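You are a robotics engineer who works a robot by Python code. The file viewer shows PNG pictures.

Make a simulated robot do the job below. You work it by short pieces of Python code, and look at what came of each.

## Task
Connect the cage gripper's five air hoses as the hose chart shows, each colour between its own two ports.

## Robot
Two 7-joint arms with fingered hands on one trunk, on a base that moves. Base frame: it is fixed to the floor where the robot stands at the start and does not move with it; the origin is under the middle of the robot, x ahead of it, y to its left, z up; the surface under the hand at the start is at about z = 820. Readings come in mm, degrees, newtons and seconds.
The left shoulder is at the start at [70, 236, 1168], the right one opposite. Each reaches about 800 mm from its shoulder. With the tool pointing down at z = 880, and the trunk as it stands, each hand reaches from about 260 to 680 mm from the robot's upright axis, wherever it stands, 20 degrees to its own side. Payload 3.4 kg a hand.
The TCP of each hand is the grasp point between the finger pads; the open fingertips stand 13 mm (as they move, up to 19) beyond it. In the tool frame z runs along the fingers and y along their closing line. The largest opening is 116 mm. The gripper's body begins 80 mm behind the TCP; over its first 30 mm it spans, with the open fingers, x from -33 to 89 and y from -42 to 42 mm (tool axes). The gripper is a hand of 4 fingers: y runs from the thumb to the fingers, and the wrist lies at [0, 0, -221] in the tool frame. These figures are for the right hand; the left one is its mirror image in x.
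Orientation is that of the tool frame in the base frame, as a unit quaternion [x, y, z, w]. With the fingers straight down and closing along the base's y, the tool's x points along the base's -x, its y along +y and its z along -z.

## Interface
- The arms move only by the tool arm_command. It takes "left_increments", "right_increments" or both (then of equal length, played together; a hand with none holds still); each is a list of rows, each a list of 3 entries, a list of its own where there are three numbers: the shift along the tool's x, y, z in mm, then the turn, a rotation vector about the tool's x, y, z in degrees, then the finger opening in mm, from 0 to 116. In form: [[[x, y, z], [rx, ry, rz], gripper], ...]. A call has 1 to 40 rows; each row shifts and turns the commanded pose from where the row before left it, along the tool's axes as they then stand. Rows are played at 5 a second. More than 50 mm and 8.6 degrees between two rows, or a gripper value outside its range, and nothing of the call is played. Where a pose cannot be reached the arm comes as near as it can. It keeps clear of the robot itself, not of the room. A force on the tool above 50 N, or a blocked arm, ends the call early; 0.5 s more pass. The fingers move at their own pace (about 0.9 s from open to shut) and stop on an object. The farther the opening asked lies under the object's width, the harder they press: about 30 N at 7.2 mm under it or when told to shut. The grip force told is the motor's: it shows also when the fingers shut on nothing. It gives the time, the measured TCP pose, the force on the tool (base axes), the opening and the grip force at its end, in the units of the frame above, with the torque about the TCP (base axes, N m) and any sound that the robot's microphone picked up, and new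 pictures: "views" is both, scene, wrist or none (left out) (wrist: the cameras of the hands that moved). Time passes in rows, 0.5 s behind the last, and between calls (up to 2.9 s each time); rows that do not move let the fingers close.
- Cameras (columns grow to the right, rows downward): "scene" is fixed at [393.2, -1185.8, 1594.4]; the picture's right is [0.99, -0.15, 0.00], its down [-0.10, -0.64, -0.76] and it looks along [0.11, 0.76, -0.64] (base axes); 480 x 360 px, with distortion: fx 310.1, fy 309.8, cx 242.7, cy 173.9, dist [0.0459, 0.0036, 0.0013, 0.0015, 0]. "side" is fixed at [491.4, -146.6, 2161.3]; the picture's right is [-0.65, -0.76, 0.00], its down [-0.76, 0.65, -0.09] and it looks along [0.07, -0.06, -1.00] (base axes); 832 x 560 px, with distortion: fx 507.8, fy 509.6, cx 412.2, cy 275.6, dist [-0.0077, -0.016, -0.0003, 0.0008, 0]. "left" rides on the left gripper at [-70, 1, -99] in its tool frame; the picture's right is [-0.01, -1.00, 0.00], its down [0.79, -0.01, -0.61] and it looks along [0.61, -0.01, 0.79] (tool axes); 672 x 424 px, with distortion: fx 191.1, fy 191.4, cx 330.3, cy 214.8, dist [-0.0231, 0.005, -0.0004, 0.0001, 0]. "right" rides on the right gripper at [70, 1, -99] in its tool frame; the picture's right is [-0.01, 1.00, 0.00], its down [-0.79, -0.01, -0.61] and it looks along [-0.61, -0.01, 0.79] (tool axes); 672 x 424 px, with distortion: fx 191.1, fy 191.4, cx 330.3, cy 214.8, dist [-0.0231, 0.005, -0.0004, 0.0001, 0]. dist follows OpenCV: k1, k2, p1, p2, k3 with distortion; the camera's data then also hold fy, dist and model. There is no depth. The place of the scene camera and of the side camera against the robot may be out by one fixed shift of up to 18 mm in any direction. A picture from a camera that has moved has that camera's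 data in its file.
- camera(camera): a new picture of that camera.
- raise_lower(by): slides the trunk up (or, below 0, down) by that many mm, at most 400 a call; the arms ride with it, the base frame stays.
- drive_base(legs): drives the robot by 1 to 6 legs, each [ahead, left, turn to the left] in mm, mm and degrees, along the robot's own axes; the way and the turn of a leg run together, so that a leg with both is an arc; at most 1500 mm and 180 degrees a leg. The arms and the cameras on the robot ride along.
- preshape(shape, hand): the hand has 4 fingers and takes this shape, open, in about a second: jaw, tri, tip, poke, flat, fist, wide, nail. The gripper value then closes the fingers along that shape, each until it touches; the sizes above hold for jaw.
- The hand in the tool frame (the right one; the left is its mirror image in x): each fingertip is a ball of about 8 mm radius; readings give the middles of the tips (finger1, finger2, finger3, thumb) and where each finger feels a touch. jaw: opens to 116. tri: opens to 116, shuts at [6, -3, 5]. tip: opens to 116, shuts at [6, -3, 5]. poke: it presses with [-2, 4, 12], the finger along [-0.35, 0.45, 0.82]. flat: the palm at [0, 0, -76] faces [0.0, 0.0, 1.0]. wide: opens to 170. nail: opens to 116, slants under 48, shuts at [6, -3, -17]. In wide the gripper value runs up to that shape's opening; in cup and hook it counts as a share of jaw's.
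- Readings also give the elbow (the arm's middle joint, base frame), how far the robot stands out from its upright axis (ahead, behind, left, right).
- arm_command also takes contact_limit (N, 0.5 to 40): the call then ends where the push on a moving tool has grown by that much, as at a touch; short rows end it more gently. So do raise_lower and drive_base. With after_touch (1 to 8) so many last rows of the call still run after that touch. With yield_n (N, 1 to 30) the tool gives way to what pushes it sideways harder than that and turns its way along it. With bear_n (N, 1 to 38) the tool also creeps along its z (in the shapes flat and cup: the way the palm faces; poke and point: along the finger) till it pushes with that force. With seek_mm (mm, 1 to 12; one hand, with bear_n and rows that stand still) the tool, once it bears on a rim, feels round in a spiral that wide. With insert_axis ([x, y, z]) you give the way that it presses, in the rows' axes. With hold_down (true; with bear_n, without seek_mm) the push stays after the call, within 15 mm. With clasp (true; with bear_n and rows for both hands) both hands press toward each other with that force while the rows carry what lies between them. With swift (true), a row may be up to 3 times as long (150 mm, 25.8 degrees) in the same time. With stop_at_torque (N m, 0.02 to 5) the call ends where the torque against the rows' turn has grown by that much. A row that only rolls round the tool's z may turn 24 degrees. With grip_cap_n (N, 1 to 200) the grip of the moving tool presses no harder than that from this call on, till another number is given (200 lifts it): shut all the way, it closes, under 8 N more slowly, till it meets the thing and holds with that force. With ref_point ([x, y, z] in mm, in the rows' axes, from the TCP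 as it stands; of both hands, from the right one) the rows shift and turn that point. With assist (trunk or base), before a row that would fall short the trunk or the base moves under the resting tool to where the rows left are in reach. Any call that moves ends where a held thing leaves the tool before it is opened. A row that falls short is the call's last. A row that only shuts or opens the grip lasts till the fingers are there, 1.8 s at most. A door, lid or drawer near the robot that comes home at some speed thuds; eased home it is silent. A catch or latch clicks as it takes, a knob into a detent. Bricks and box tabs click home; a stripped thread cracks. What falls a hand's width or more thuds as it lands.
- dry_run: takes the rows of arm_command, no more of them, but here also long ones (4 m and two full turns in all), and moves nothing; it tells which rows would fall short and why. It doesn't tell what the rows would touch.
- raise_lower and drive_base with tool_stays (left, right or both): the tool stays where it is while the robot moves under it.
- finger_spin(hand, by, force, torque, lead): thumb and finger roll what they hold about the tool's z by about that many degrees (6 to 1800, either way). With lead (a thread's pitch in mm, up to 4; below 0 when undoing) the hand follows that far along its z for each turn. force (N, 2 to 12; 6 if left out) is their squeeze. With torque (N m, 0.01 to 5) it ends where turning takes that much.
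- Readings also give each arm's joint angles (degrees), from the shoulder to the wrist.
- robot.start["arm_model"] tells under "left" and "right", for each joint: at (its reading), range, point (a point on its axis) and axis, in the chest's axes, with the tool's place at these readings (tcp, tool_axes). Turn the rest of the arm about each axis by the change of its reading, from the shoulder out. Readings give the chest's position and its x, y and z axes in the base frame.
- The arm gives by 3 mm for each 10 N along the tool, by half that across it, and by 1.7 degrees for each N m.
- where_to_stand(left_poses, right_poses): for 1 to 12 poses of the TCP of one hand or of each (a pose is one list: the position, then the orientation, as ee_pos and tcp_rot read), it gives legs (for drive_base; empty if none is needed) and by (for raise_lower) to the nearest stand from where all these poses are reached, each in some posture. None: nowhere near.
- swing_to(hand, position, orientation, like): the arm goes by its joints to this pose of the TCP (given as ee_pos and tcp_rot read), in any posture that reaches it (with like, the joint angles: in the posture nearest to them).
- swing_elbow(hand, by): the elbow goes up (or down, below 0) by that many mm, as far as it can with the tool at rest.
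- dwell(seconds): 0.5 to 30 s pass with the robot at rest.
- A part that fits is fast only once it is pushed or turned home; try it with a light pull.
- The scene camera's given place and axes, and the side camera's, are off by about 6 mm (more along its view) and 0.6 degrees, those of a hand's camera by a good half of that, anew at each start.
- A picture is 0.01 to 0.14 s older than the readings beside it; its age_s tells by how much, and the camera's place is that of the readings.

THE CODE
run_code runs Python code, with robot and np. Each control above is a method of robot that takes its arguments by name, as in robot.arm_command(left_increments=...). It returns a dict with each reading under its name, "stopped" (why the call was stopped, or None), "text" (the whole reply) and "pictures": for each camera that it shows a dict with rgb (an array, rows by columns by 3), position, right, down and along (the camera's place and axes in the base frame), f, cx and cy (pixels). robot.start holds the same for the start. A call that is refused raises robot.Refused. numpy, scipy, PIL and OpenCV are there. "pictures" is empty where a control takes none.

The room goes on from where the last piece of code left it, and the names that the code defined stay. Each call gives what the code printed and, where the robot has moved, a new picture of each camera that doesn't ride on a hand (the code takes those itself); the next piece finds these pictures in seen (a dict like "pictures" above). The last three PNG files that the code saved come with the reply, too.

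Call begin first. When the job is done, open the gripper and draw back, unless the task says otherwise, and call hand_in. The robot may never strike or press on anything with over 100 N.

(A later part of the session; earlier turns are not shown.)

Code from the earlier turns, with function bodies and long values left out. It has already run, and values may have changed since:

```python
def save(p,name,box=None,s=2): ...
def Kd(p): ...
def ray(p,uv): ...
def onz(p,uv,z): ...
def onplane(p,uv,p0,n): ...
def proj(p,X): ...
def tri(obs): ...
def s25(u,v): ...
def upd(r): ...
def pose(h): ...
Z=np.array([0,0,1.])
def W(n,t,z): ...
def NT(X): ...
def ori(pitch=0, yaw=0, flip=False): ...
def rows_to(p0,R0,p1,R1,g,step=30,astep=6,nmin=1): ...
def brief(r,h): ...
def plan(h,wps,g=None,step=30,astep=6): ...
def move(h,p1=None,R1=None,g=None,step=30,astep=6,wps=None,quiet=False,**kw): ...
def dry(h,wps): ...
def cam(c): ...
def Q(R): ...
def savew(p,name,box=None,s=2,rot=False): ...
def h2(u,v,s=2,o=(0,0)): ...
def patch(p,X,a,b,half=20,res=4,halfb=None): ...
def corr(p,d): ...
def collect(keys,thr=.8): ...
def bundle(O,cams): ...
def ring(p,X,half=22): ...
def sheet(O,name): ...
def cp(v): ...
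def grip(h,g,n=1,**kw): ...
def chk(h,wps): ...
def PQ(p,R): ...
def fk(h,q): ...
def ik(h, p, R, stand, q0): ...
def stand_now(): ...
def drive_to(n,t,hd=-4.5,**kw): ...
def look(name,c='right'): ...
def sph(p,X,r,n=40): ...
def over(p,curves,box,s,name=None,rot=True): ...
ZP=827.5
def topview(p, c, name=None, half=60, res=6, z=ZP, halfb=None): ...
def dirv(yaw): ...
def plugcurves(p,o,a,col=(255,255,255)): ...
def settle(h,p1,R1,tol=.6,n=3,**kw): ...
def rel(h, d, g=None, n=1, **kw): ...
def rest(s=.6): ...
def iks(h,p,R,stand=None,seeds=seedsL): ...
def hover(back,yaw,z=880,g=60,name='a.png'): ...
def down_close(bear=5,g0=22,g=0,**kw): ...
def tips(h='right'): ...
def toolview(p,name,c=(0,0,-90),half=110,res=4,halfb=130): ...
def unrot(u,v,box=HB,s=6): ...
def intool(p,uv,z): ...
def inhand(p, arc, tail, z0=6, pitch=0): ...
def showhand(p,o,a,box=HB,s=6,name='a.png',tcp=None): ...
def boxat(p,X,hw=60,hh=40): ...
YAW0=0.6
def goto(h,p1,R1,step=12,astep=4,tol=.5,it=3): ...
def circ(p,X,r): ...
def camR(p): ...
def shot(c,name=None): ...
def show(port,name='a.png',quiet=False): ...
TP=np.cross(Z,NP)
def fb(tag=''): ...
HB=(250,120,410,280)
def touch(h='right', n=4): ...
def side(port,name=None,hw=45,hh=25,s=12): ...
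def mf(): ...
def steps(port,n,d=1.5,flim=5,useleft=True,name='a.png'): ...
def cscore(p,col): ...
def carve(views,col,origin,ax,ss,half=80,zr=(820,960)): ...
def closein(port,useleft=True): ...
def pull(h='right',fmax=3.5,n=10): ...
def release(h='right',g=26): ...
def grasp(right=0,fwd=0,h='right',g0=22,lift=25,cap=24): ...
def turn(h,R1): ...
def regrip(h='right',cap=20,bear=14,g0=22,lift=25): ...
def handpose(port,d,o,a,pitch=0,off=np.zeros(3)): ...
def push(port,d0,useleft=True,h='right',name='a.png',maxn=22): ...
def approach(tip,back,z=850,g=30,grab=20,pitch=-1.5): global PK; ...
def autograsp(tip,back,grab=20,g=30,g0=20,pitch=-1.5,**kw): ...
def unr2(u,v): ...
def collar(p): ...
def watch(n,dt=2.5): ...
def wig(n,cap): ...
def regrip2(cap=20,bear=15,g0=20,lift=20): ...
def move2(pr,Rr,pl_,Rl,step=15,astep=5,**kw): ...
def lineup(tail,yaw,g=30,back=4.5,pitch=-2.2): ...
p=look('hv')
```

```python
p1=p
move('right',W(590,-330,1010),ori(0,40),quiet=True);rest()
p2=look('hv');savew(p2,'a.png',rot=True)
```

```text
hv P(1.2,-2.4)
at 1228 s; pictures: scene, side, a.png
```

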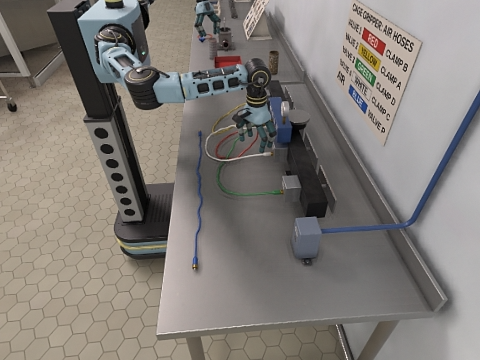

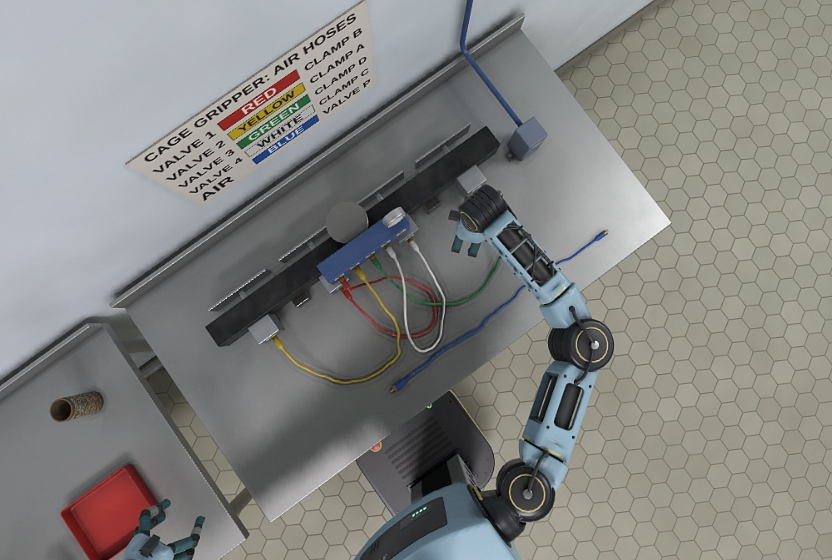

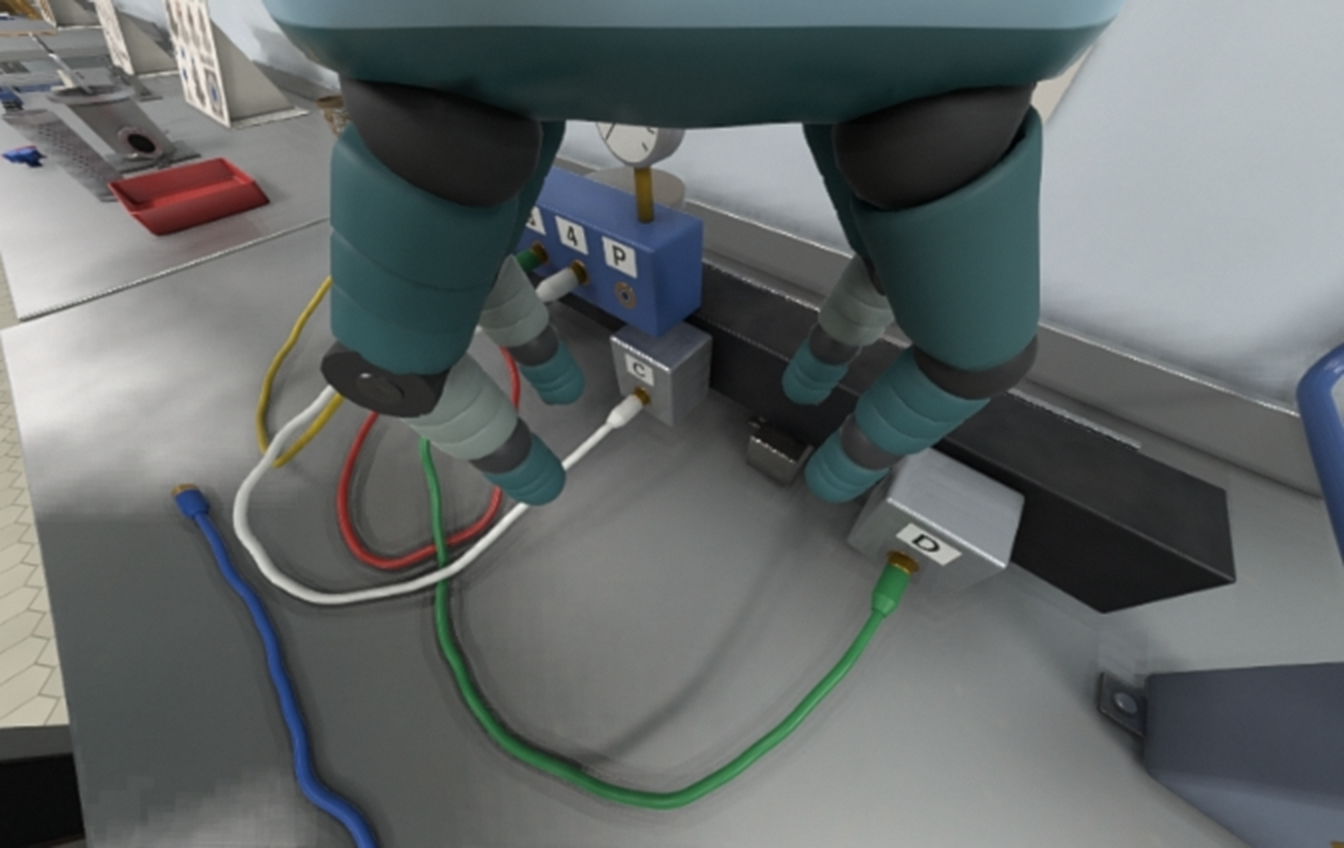

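```python
for nm,u1,u2 in [('stem foot',(692,273),(646,219)),('face bottom',(694,235),(634,167)),('needle tip',(675,217),(609,139)),('P',(691,337),(625,296))]:
    X,e=tri([(p1,unr2(*u1)),(p2,unr2(*u2))]);print(nm,NT(X),e)
print(NT(onz(p2,unr2(182,484),ZP)),NT(onz(p2,unr2(200,515),ZP)))
move('right',W(500,-60,1060),ori(0,45),g=44,quiet=True)
drive_to(50,-20)
wr=[(W(400,-100,1020),ori(0,80)),(W(362,-45,960),ori(0,92)),(W(362,-45,895),ori(0,92))]
if chk('right',wr):
    move('right',wps=wr,step=22);rest();p=look('hv');topview(p,W(365,-20,0),'a.png',60,7);savew(p,'b.png',rot=True)
```

```text
stem foot [ 700.9 -207.   995.8] [0.2 0.2]
face bottom [ 694.4 -207.6 1026.7] [0.9 0.9]
needle tip [ 690.3 -195.3 1039.2] [1.8 1.8]
P [ 676.8 -206.5  954.9] [1.1 1.1]
[381.   37.8 827.5] [383.4  -7.7 827.5]
base [ 47.5 -17.6   0. ] -4.3 None
right t=1236 NT [361.9 -43.8 893.5] F [-0.3  0.4  0.1] gap 43.6 gf 0.1 stop None J [ 68  27 -93 121  67 -89 -87]
    err 1.9 mm 0.1 deg
hv
at 1237 s; pictures: scene, side, a.png, b.png
```

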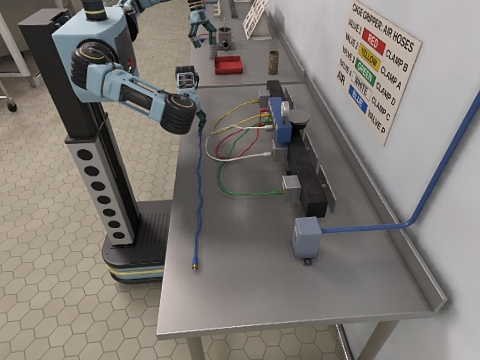

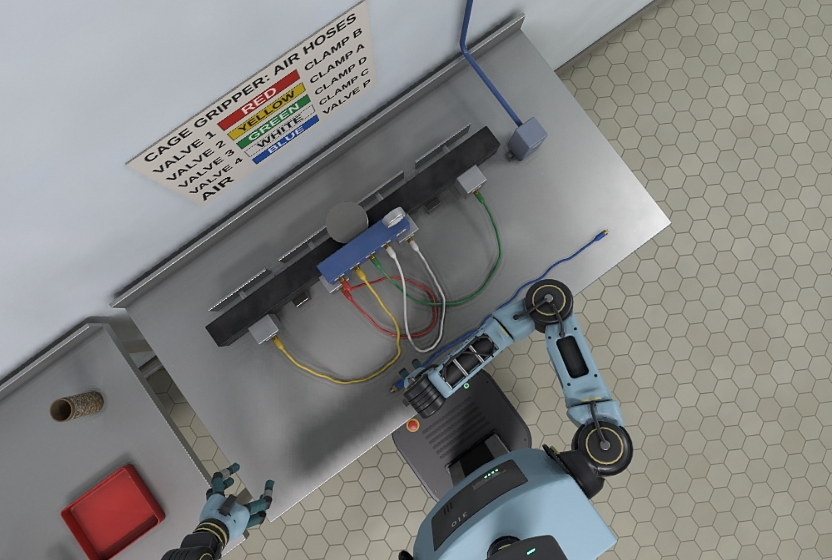

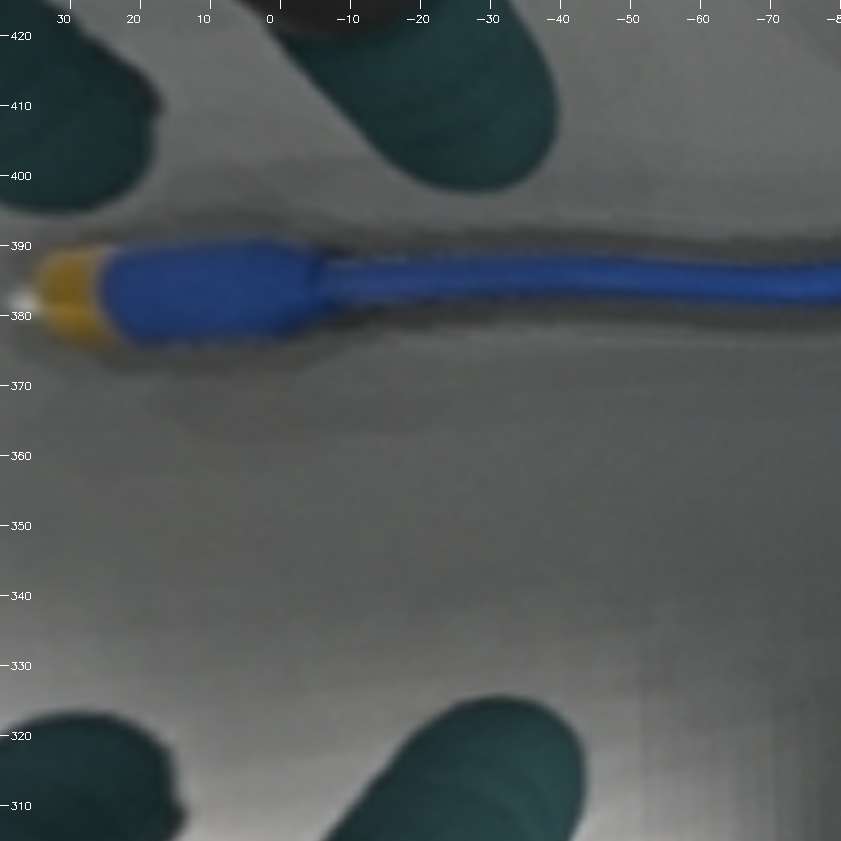

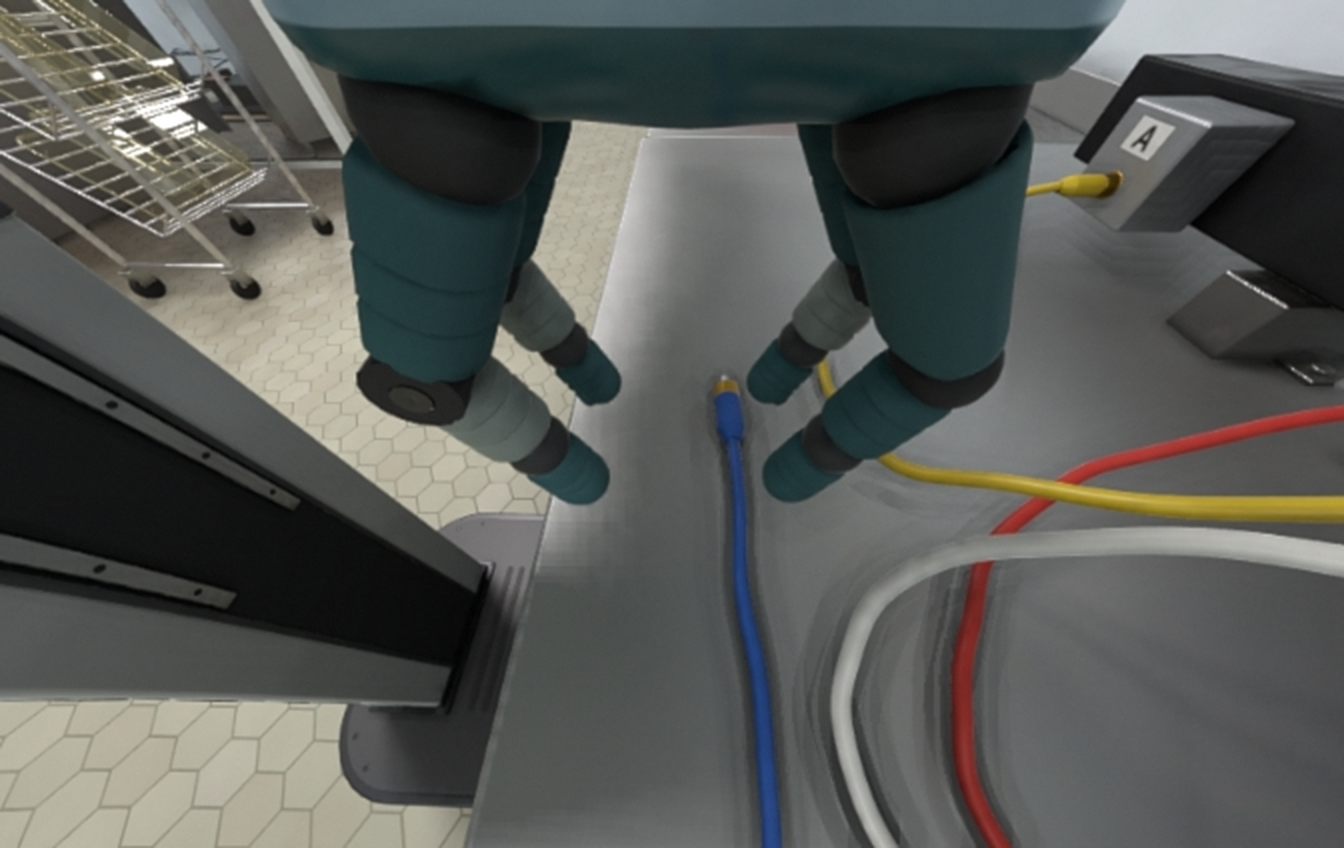

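```python
move('right',W(384,-12,893),ori(-2.2,93),g=28,step=15,quiet=True)
p=lineup((384.5,-6),93,g=28,back=2.5)
```

```text
g2 
right t=1242 NT [383.6  -8.  837.7] F [-0.2  0.2 -0.9] gap 27.4 gf 0.1 stop None J [ 65  17 -97 104  63 -86 -92]
right t=1247 NT [383.4  -9.1 835.3] F [-1.2  1.1  4. ] gap 0.5 gf 8.2 stop None J [ 64  16 -97 104  63 -85 -92]
   > right_touch: [[14.0, 9.6, 15.0], [-18.4, 6.8, 4.8], [-18.7, -7.2, 5.4], [13.2, -9.0, 15.4]]
g2
at 1250 s; pictures: scene, side, a.png, b.png
```

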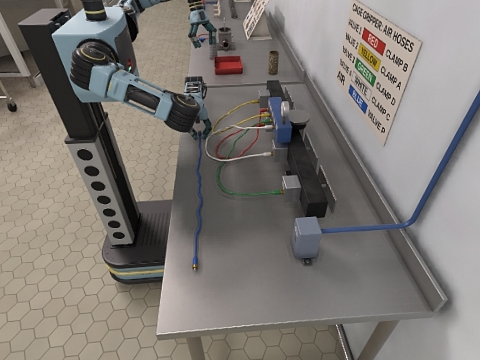

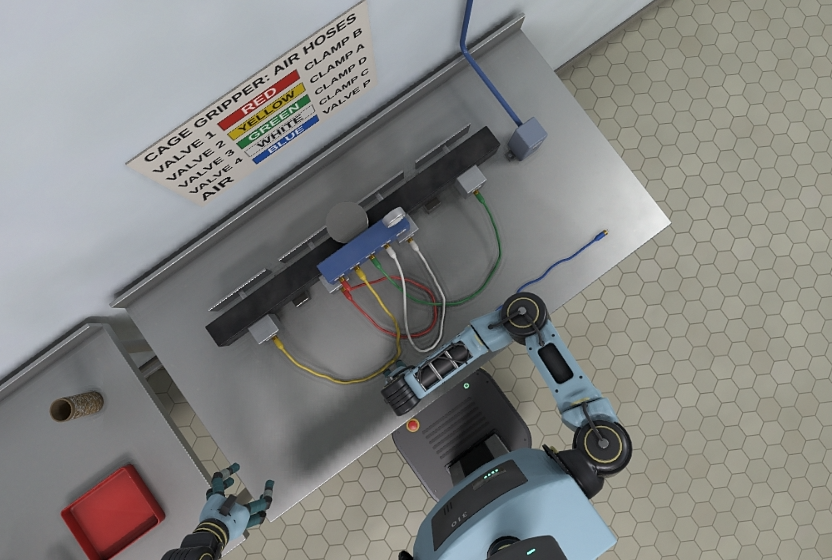

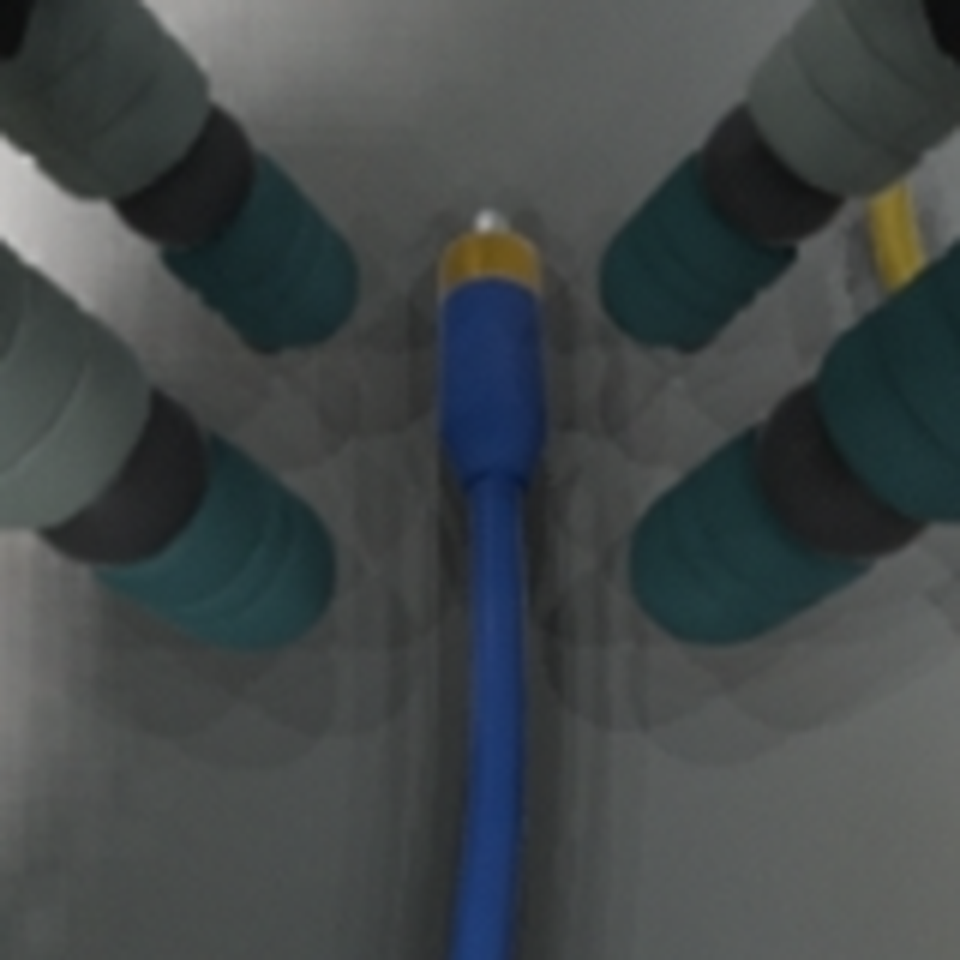

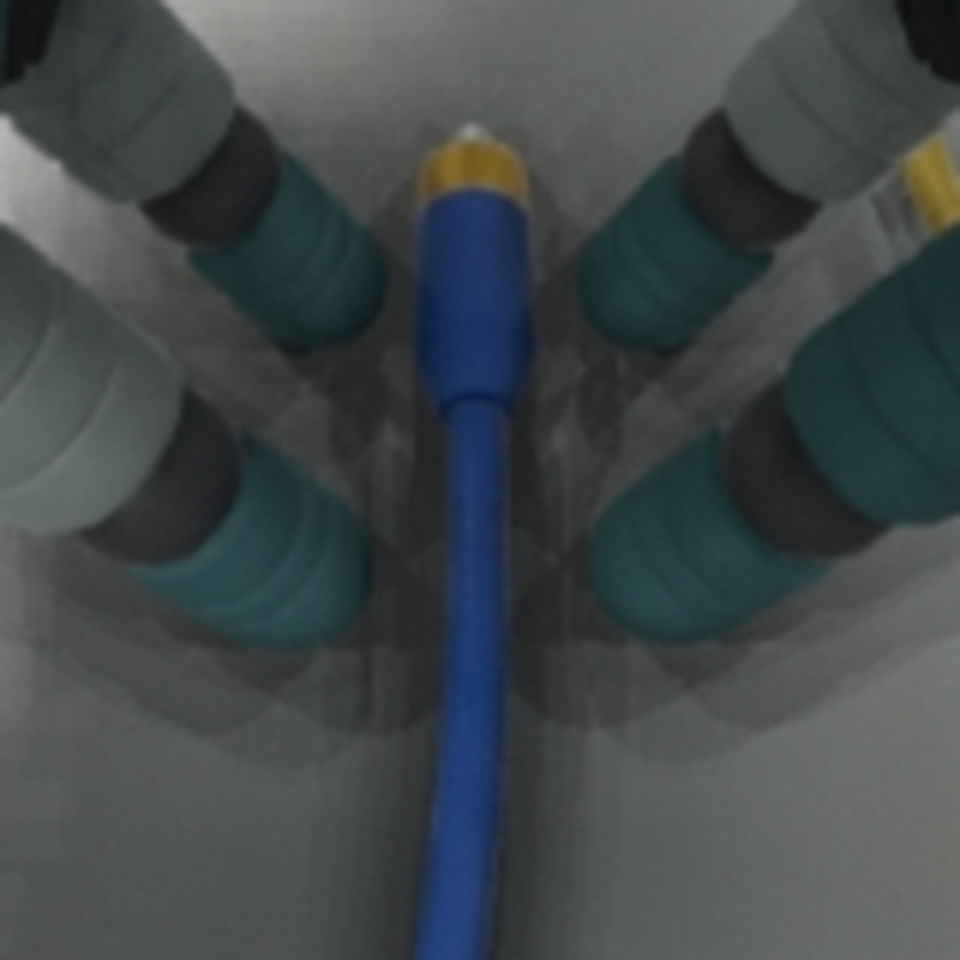

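```python
rel('right',Z*1-dirv(93)*2.5+dirv(183)*0.7,n=2)
p=regrip2(lift=20)
```

```text
right t=1252 NT [383.1 -12.4 833.8] F [-0.1 -3.  16.6] gap 21.0 gf 0.0 stop None J [ 64  18 -97 105  62 -84 -92]
   > right_touch: [-, [-23.0, 19.8, 14.2], [-22.9, -19.6, 13.9], -]
right t=1255 NT [382.5 -11.4 832. ] F [-2.1  0.5 15. ] gap 12.5 gf 19.8 stop None J [ 64  18 -97 104  62 -84 -93]
   > right_touch: [-, [-20.4, 8.6, 5.9], [-19.5, -7.6, 4.4], -]
   tips [[19.2, 6.4, 2.0], [-19.0, 11.7, 2.9], [-19.2, -11.0, 3.6], [19.7, -9.0, 2.0]] touch ['right_touch: [-, [-20.4, 8.6, 5.9], [-19.5, -7.6, 4.4], -]']
right t=1256 NT [382.5 -11.4 831.9] F [-1.9  0.6 13.9] gap 12.5 gf 19.9 stop None J [ 64  18 -97 104  62 -84 -93]
   > right_touch: [-, [-19.8, 8.9, 6.0], [-18.4, -6.5, 5.2], -]
   tips [[19.2, 6.4, 2.0], [-19.0, 11.7, 2.9], [-19.2, -11.0, 3.6], [19.7, -9.0, 2.0]] touch ['right_touch: [-, [-19.8, 8.9, 6.0], [-18.4, -6.5, 5.2], -]']
z0 at front tips 5.0 pitch -1.3
   tips [[19.2, 6.4, 2.0], [-19.0, 11.7, 2.9], [-19.2, -11.0, 3.6], [19.7, -9.0, 2.0]] touch ['right_touch: [-, [-19.2, 7.4, 4.4], [-18.2, -6.2, 3.8], -]']
g5 
(array([473.4, 146.9]), np.float64(2782.7558481471997))
at 1258 s; pictures: scene, side, b.png
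```

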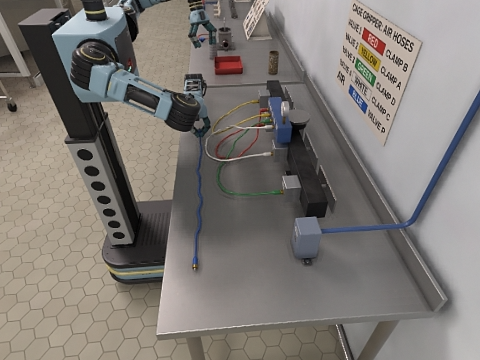

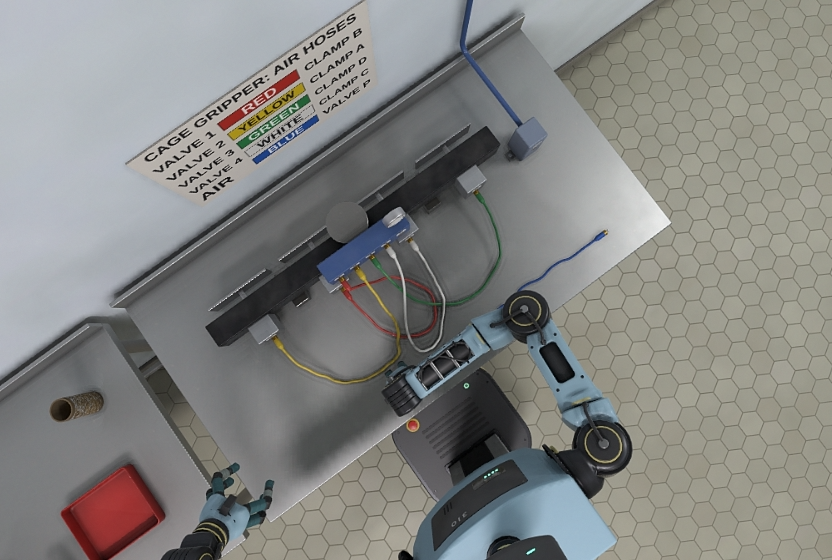

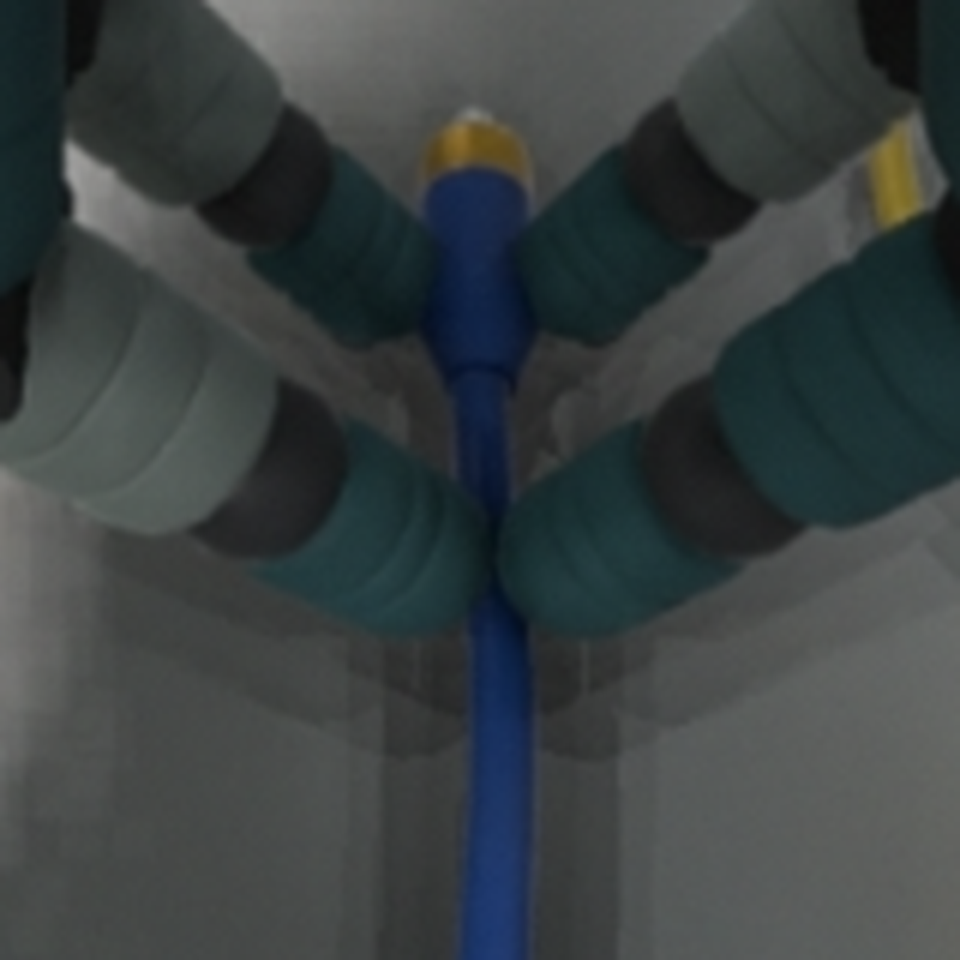

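```python
o,a=inhand(p,(475,119),(480,380),5.6,1.2);CURP='P'
w=[(W(390,-20,910),ori(-1.5,91)),(W(430,-55,1000),ori(-1,75)),(W(510,-125,1045),ori(0,45)),(W(572,-195,1010),ori(1,10)),handpose('P',45,o,a,2.3)]
if chk('right',w):
    move('right',wps=w,step=18,astep=6)
    p=look('g5');over(p,[],HB,6,'b.png');print(collar(p));e=show('P','a.png');tips()
```

```text
front [-41.3   0.9   5.2] tail [-6.5  0.5  6. ] len 34.8 yaw 0.6
right t=1264 NT [ 591.4 -208.1  958.2] F [ 0.6  1.1 -0.5] gap 12.1 gf 20.3 stop None J [ 73  38 -74  84  75 -94 -47]
   > right_touch: [-, [-19.1, 6.3, 4.8], [-19.2, -6.0, 3.5], -]
    err 1.4 mm 0.3 deg
g5 P(-0.3,0.2)
(array([476.2, 155.3]), np.float64(2267.4751514433774))
cur P(-0.3,0.2)
pin tip - ring [-34.8   0.8  -0.5] score 0.96 yaw 0.8 pitch 2.5
   tips [[19.2, 6.4, 2.0], [-19.0, 11.7, 2.9], [-19.2, -11.0, 3.6], [18.1, -8.8, 1.5]] touch ['right_touch: [-, [-19.1, 6.3, 4.8], [-19.2, -6.0, 3.5], -]']
at 1265 s; pictures: scene, side, b.png, a.png
```

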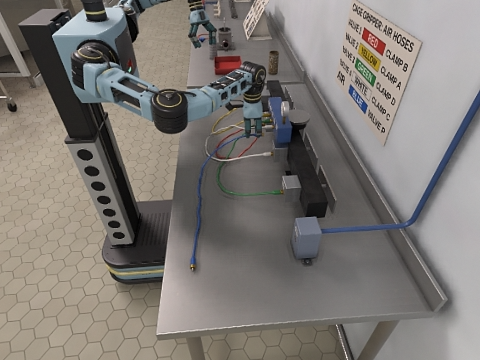

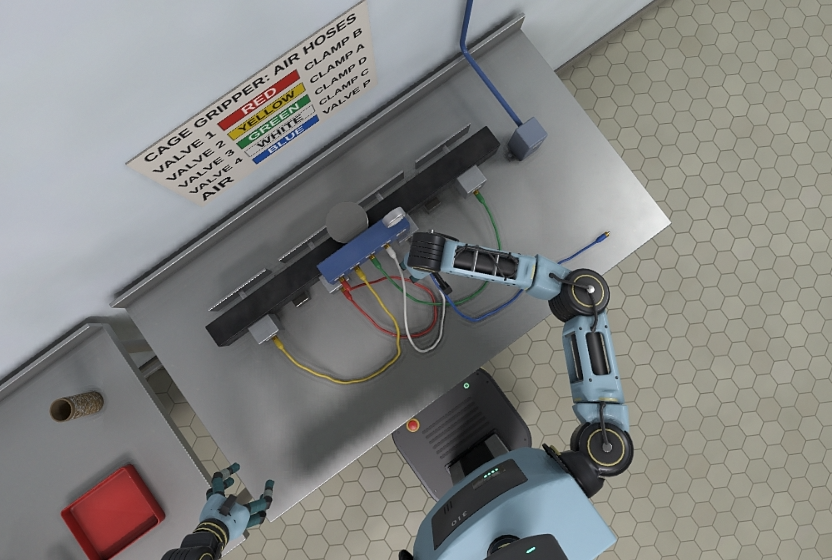

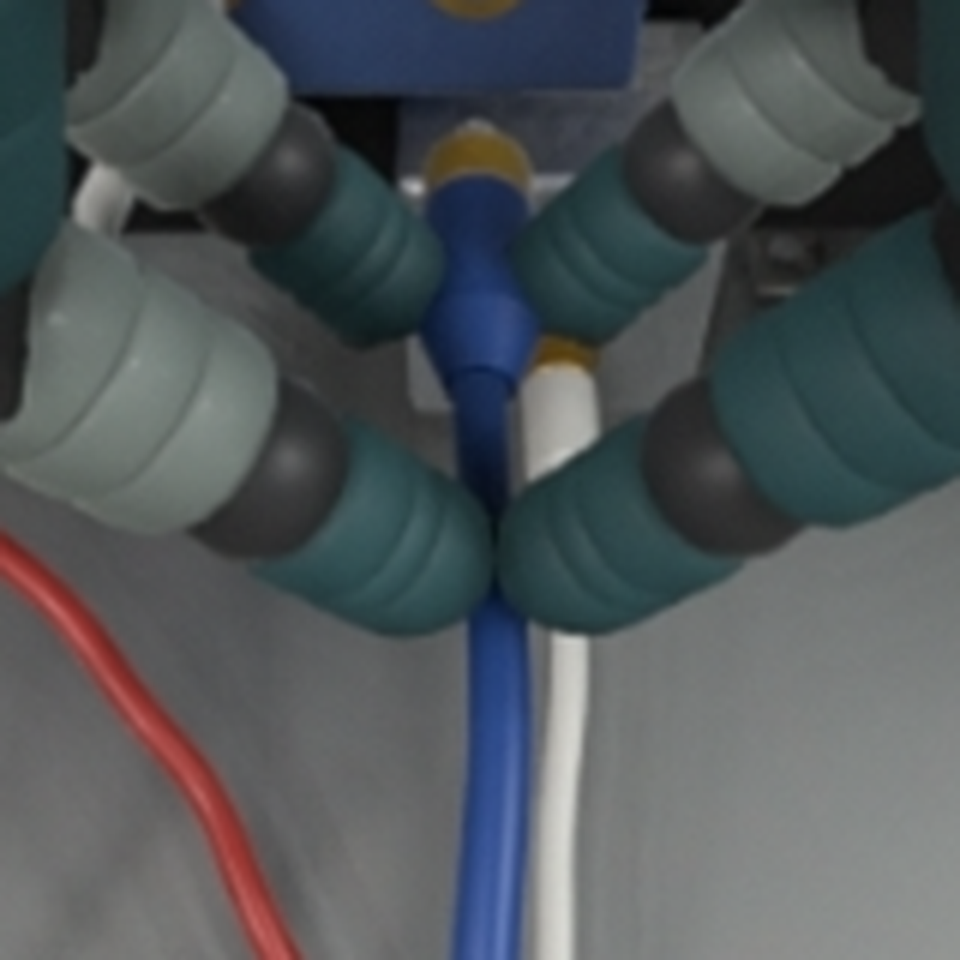

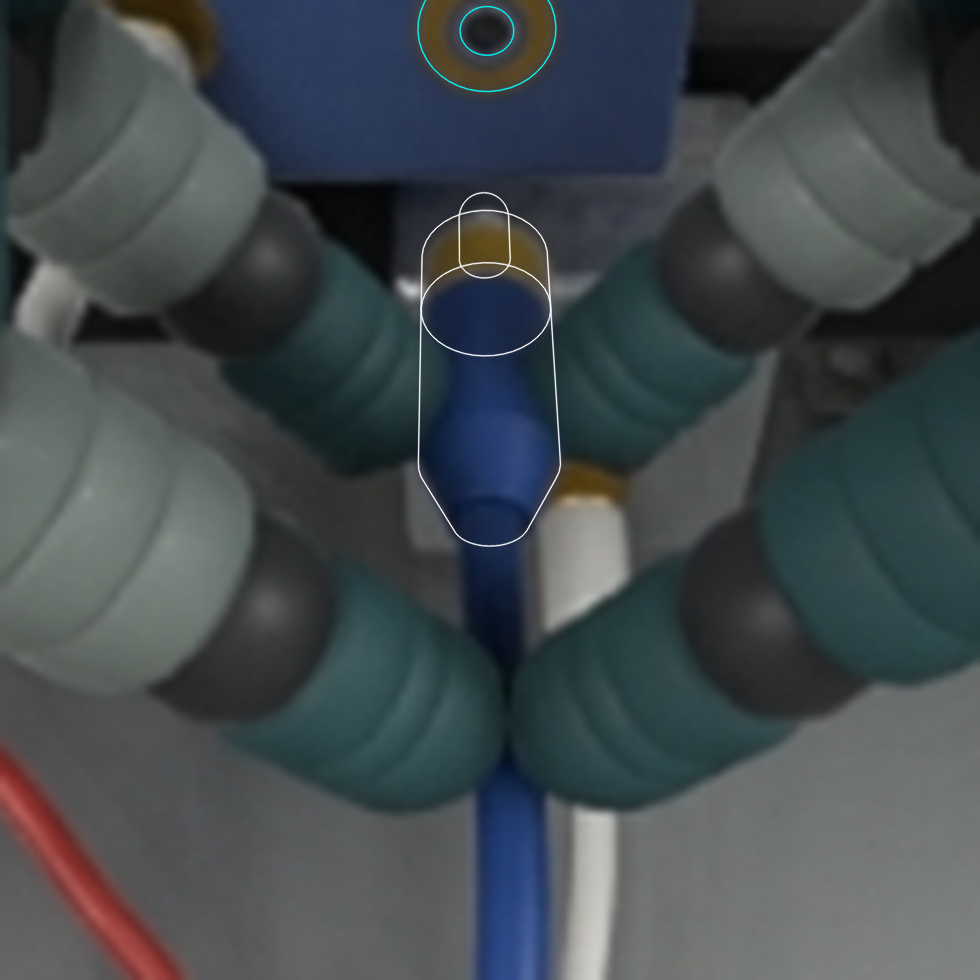

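```python
o,a=inhand(p,(477,129),(480,379),6.4,-1.4)
e=closein('P',useleft=False)
p=look('g5');over(p,[],HB,6,'b.png');tips()
```

```text
front [-41.3   0.6   6.8] tail [-6.6  0.5  6. ] len 34.8 yaw 0.2
cur P(-0.3,0.3)
pin tip - ring [-34.7   0.5  -2.6] score 0.96 yaw 0.4 pitch -0.2
cur P(0.6,0.3)
pin tip - ring [-21.8  -0.3   0.6] score 0.96 yaw 0.5 pitch -0.3
cur P(0.0,0.7)
pin tip - ring [-14.   -1.1   0.6] score 0.94 yaw 0.5 pitch -0.1
F [-0.1 -0.1 -0.2]
cur P(0.5,-0.3)
pin tip - ring [-3.   0.3 -0.5] score 0.85 yaw 0.5 pitch -0.1
g5 P(0.5,-0.3)
   tips [[19.2, 6.4, 2.0], [-19.0, 11.7, 2.9], [-19.2, -11.0, 3.6], [18.1, -8.8, 1.5]] touch ['right_touch: [-, [-19.0, 7.3, 4.1], [-19.8, -6.0, 3.8], -]']
at 1271 s; pictures: scene, side, a.png, b.png
```

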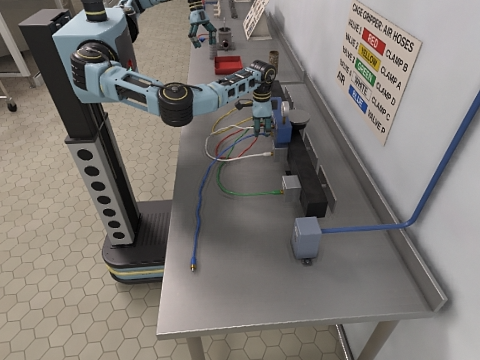

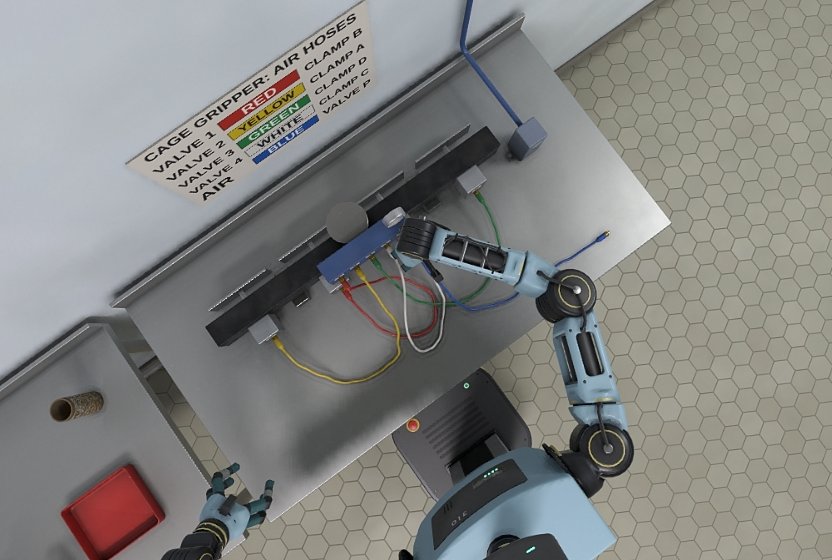

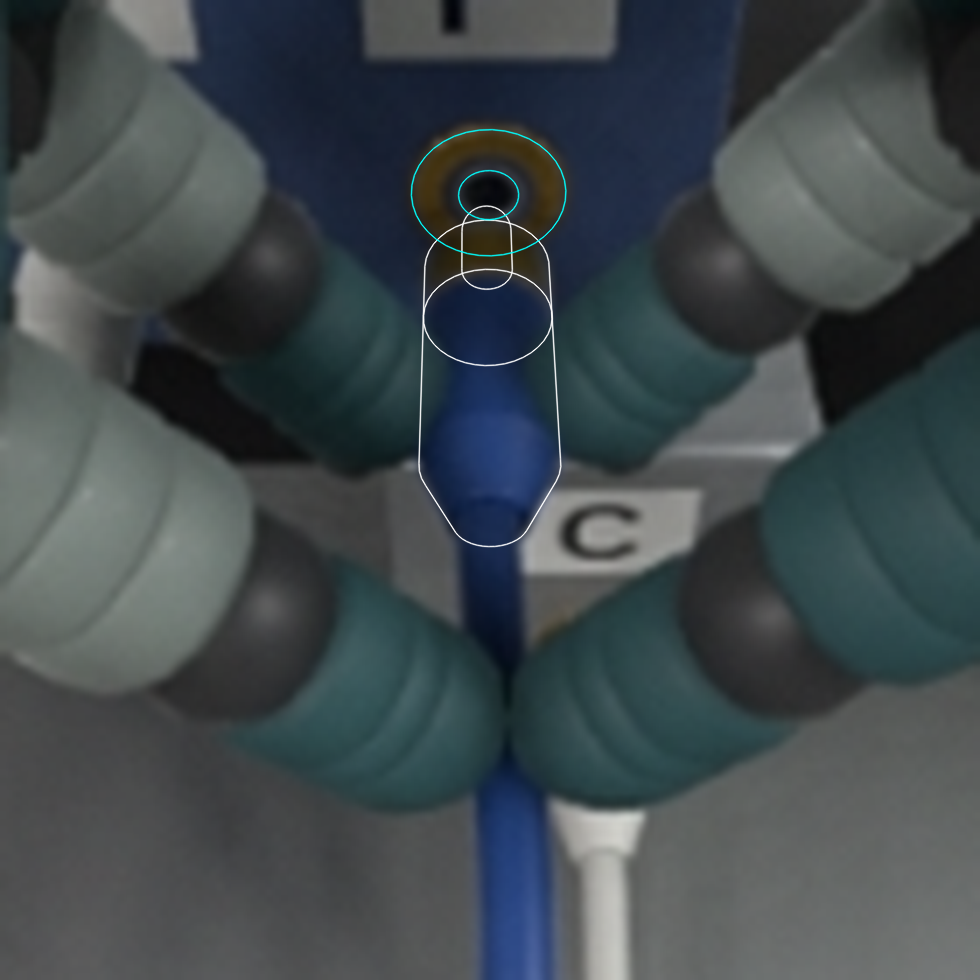

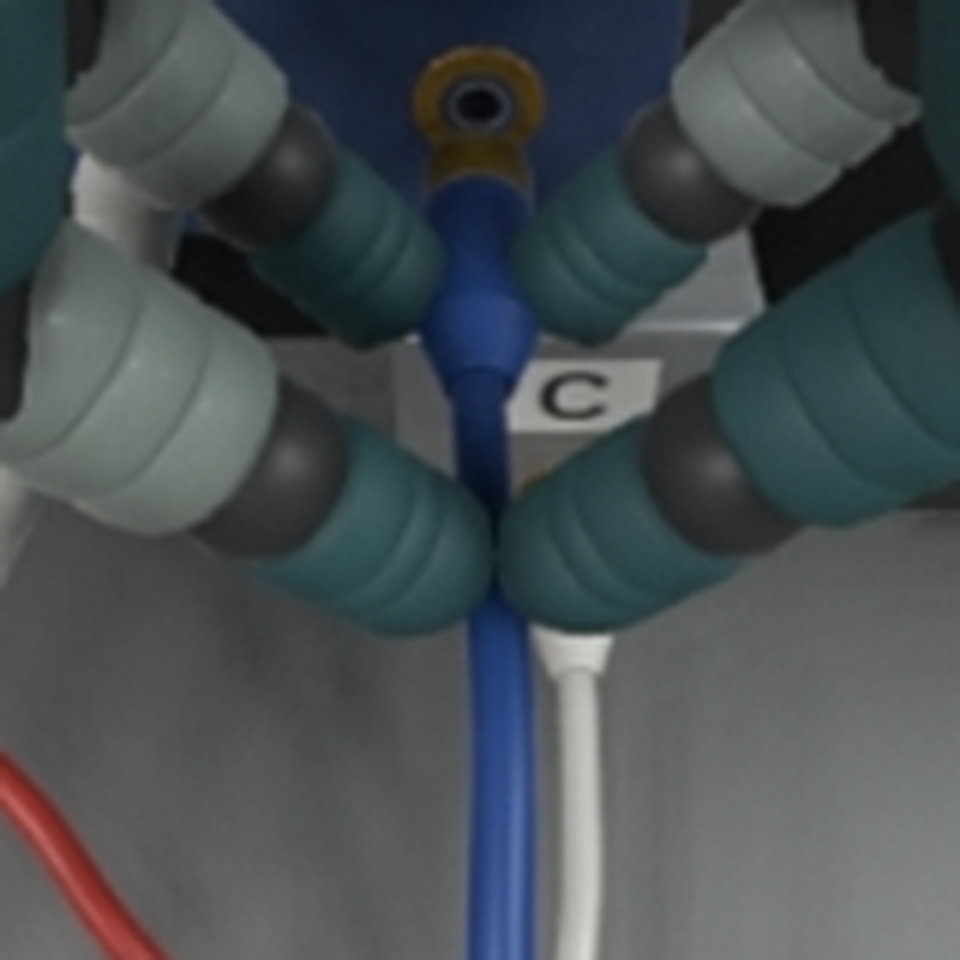

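```python
rel('right',Z*0.9-TP*0.2,n=1)
snap,d,F=push('P',-4.5)
```

```text
-2.5 [ 0.1  0.5 -0.6] Tq [0.01, 0.02, -0.01] same 1.00 []
-1.2 [0.  0.2 0.1] Tq [-0.03, -0.01, -0.02] same 1.00 []
0.1 [-0.1  0.4 -0.2] Tq [-0.02, -0.01, 0.01] same 1.00 []
1.4 [-0.7  0.4 -0.1] Tq [0.01, 0.0, 0.0] same 1.00 []
2.7 [-2.4 -0.2  0. ] Tq [-0.02, -0.0, 0.01] same 1.00 []
4.0 [-3.7  0.3 -0. ] Tq [-0.01, 0.01, 0.0] same 1.00 []
5.3 [-5.4  0.2  0.4] Tq [0.0, -0.02, 0.06] same 1.00 []
6.6 [-6.3  0.1  0.3] Tq [-0.01, 0.04, 0.0] same 1.00 []
7.9 [-7.8  0.3  0.2] Tq [0.02, 0.03, 0.0] same 1.00 []
9.2 [-9.   0.4  0.7] Tq [0.03, -0.01, 0.01] same 0.99 []
10.5 [-11.1   0.1   0.3] Tq [-0.01, 0.04, 0.0] same 0.99 []
11.8 [-8.1  0.7  0.4] Tq [0.02, -0.01, 0.01] same 0.99 ['heard: snap']
13.1 [-9.   0.2  0.2] Tq [0.03, 0.02, 0.0] same 0.99 []
14.4 [-10.8   0.7   0.6] Tq [-0.02, 0.02, 0.03] same 0.99 []
15.7 [-14.6  -0.4  -1.1] Tq [-0.01, 0.11, 0.0] same 0.99 []
   tips [[19.2, 6.4, 2.0], [-19.0, 11.7, 2.9], [-19.2, -11.0, 3.6], [18.2, -9.4, 3.1]] touch ['right_touch: [-, [-18.5, 7.7, 4.8], [-18.1, -5.8, 4.7], -]']
at 1288 s; pictures: scene, side, a.png
```

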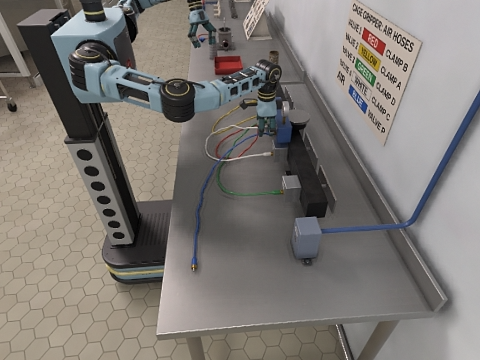

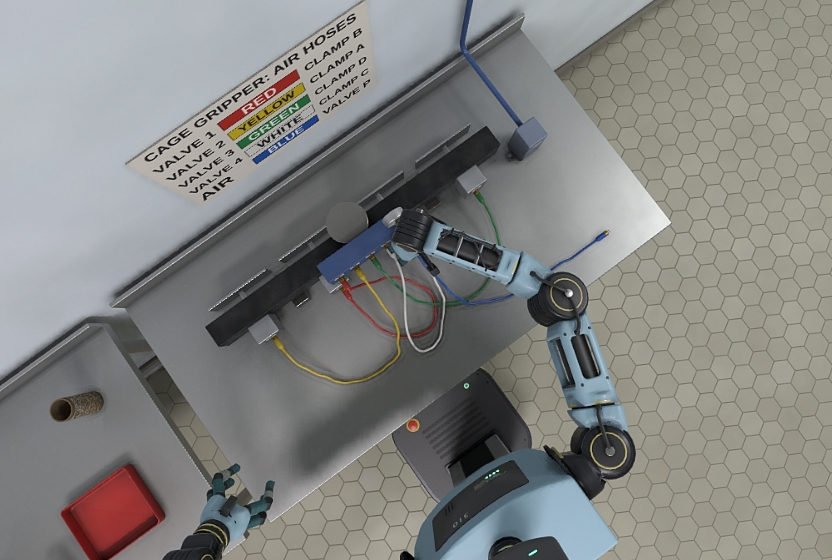

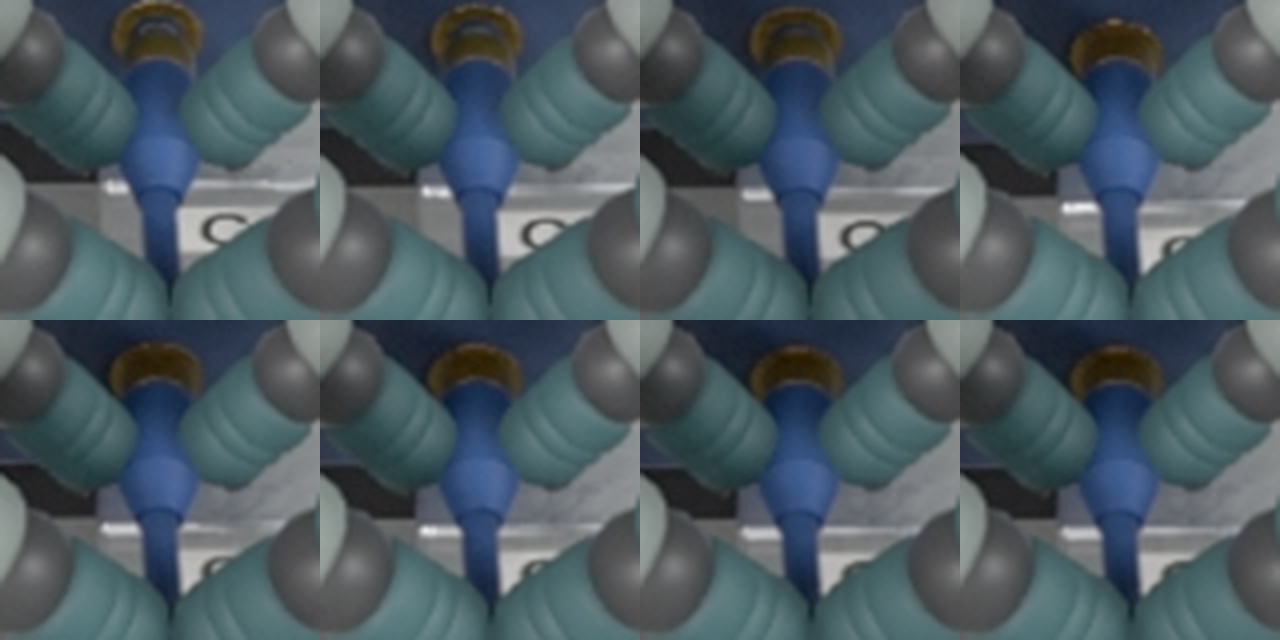

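```python
F=pull(n=7)
release(g=20)
move('right',wps=[(W(590,-207,1040),ori(0,0))],quiet=True)
drive_to(85,0)
wr=[(W(600,-120,1045),ori(0,0)),(W(635,-53,1010),ori(0,0))]
if chk('right',wr):
    move('right',wps=wr,g=116,step=20);rest()
    p=look('hv');savew(p,'a.png',box=(200,110,470,300),s=5,rot=True)
wl=[(W(520,230,1080),ori(40,-72,True)),(W(600,105,985),ori(45,-80,True))]
if chk('left',wl):
    move('left',wps=wl,g=116,step=25);rest()
    side('1','b.png',60,40,9);
```

```text
pull [-11.7   0.6   0.3]; pull [-6.   0.3 -0.2]; pull [ 2.2  0.2 -1.9]; pull [ 5.  -0.1 -1.6]; 
released F [-0.3 -0.5 -0.3]
None
base [87.5  0.1  0. ] -5.0 None
right t=1302 NT [ 636.2  -51.8 1009.3] F [-0.3 -0.  -0.5] gap 115.2 gf 0.1 stop None J [ 80  13 -74  68  76 -99 -38]
    err 1.8 mm 0.4 deg
hv 
left t=1307 NT [600.  105.2 982.7] F [-0.1  0.2  0. ] gap 114.7 gf 0.1 stop None J [ 70  54 -80  98 -70  51  40]
    err 2.3 mm 0.4 deg
at 1308 s; pictures: scene, side, a.png, b.png
```

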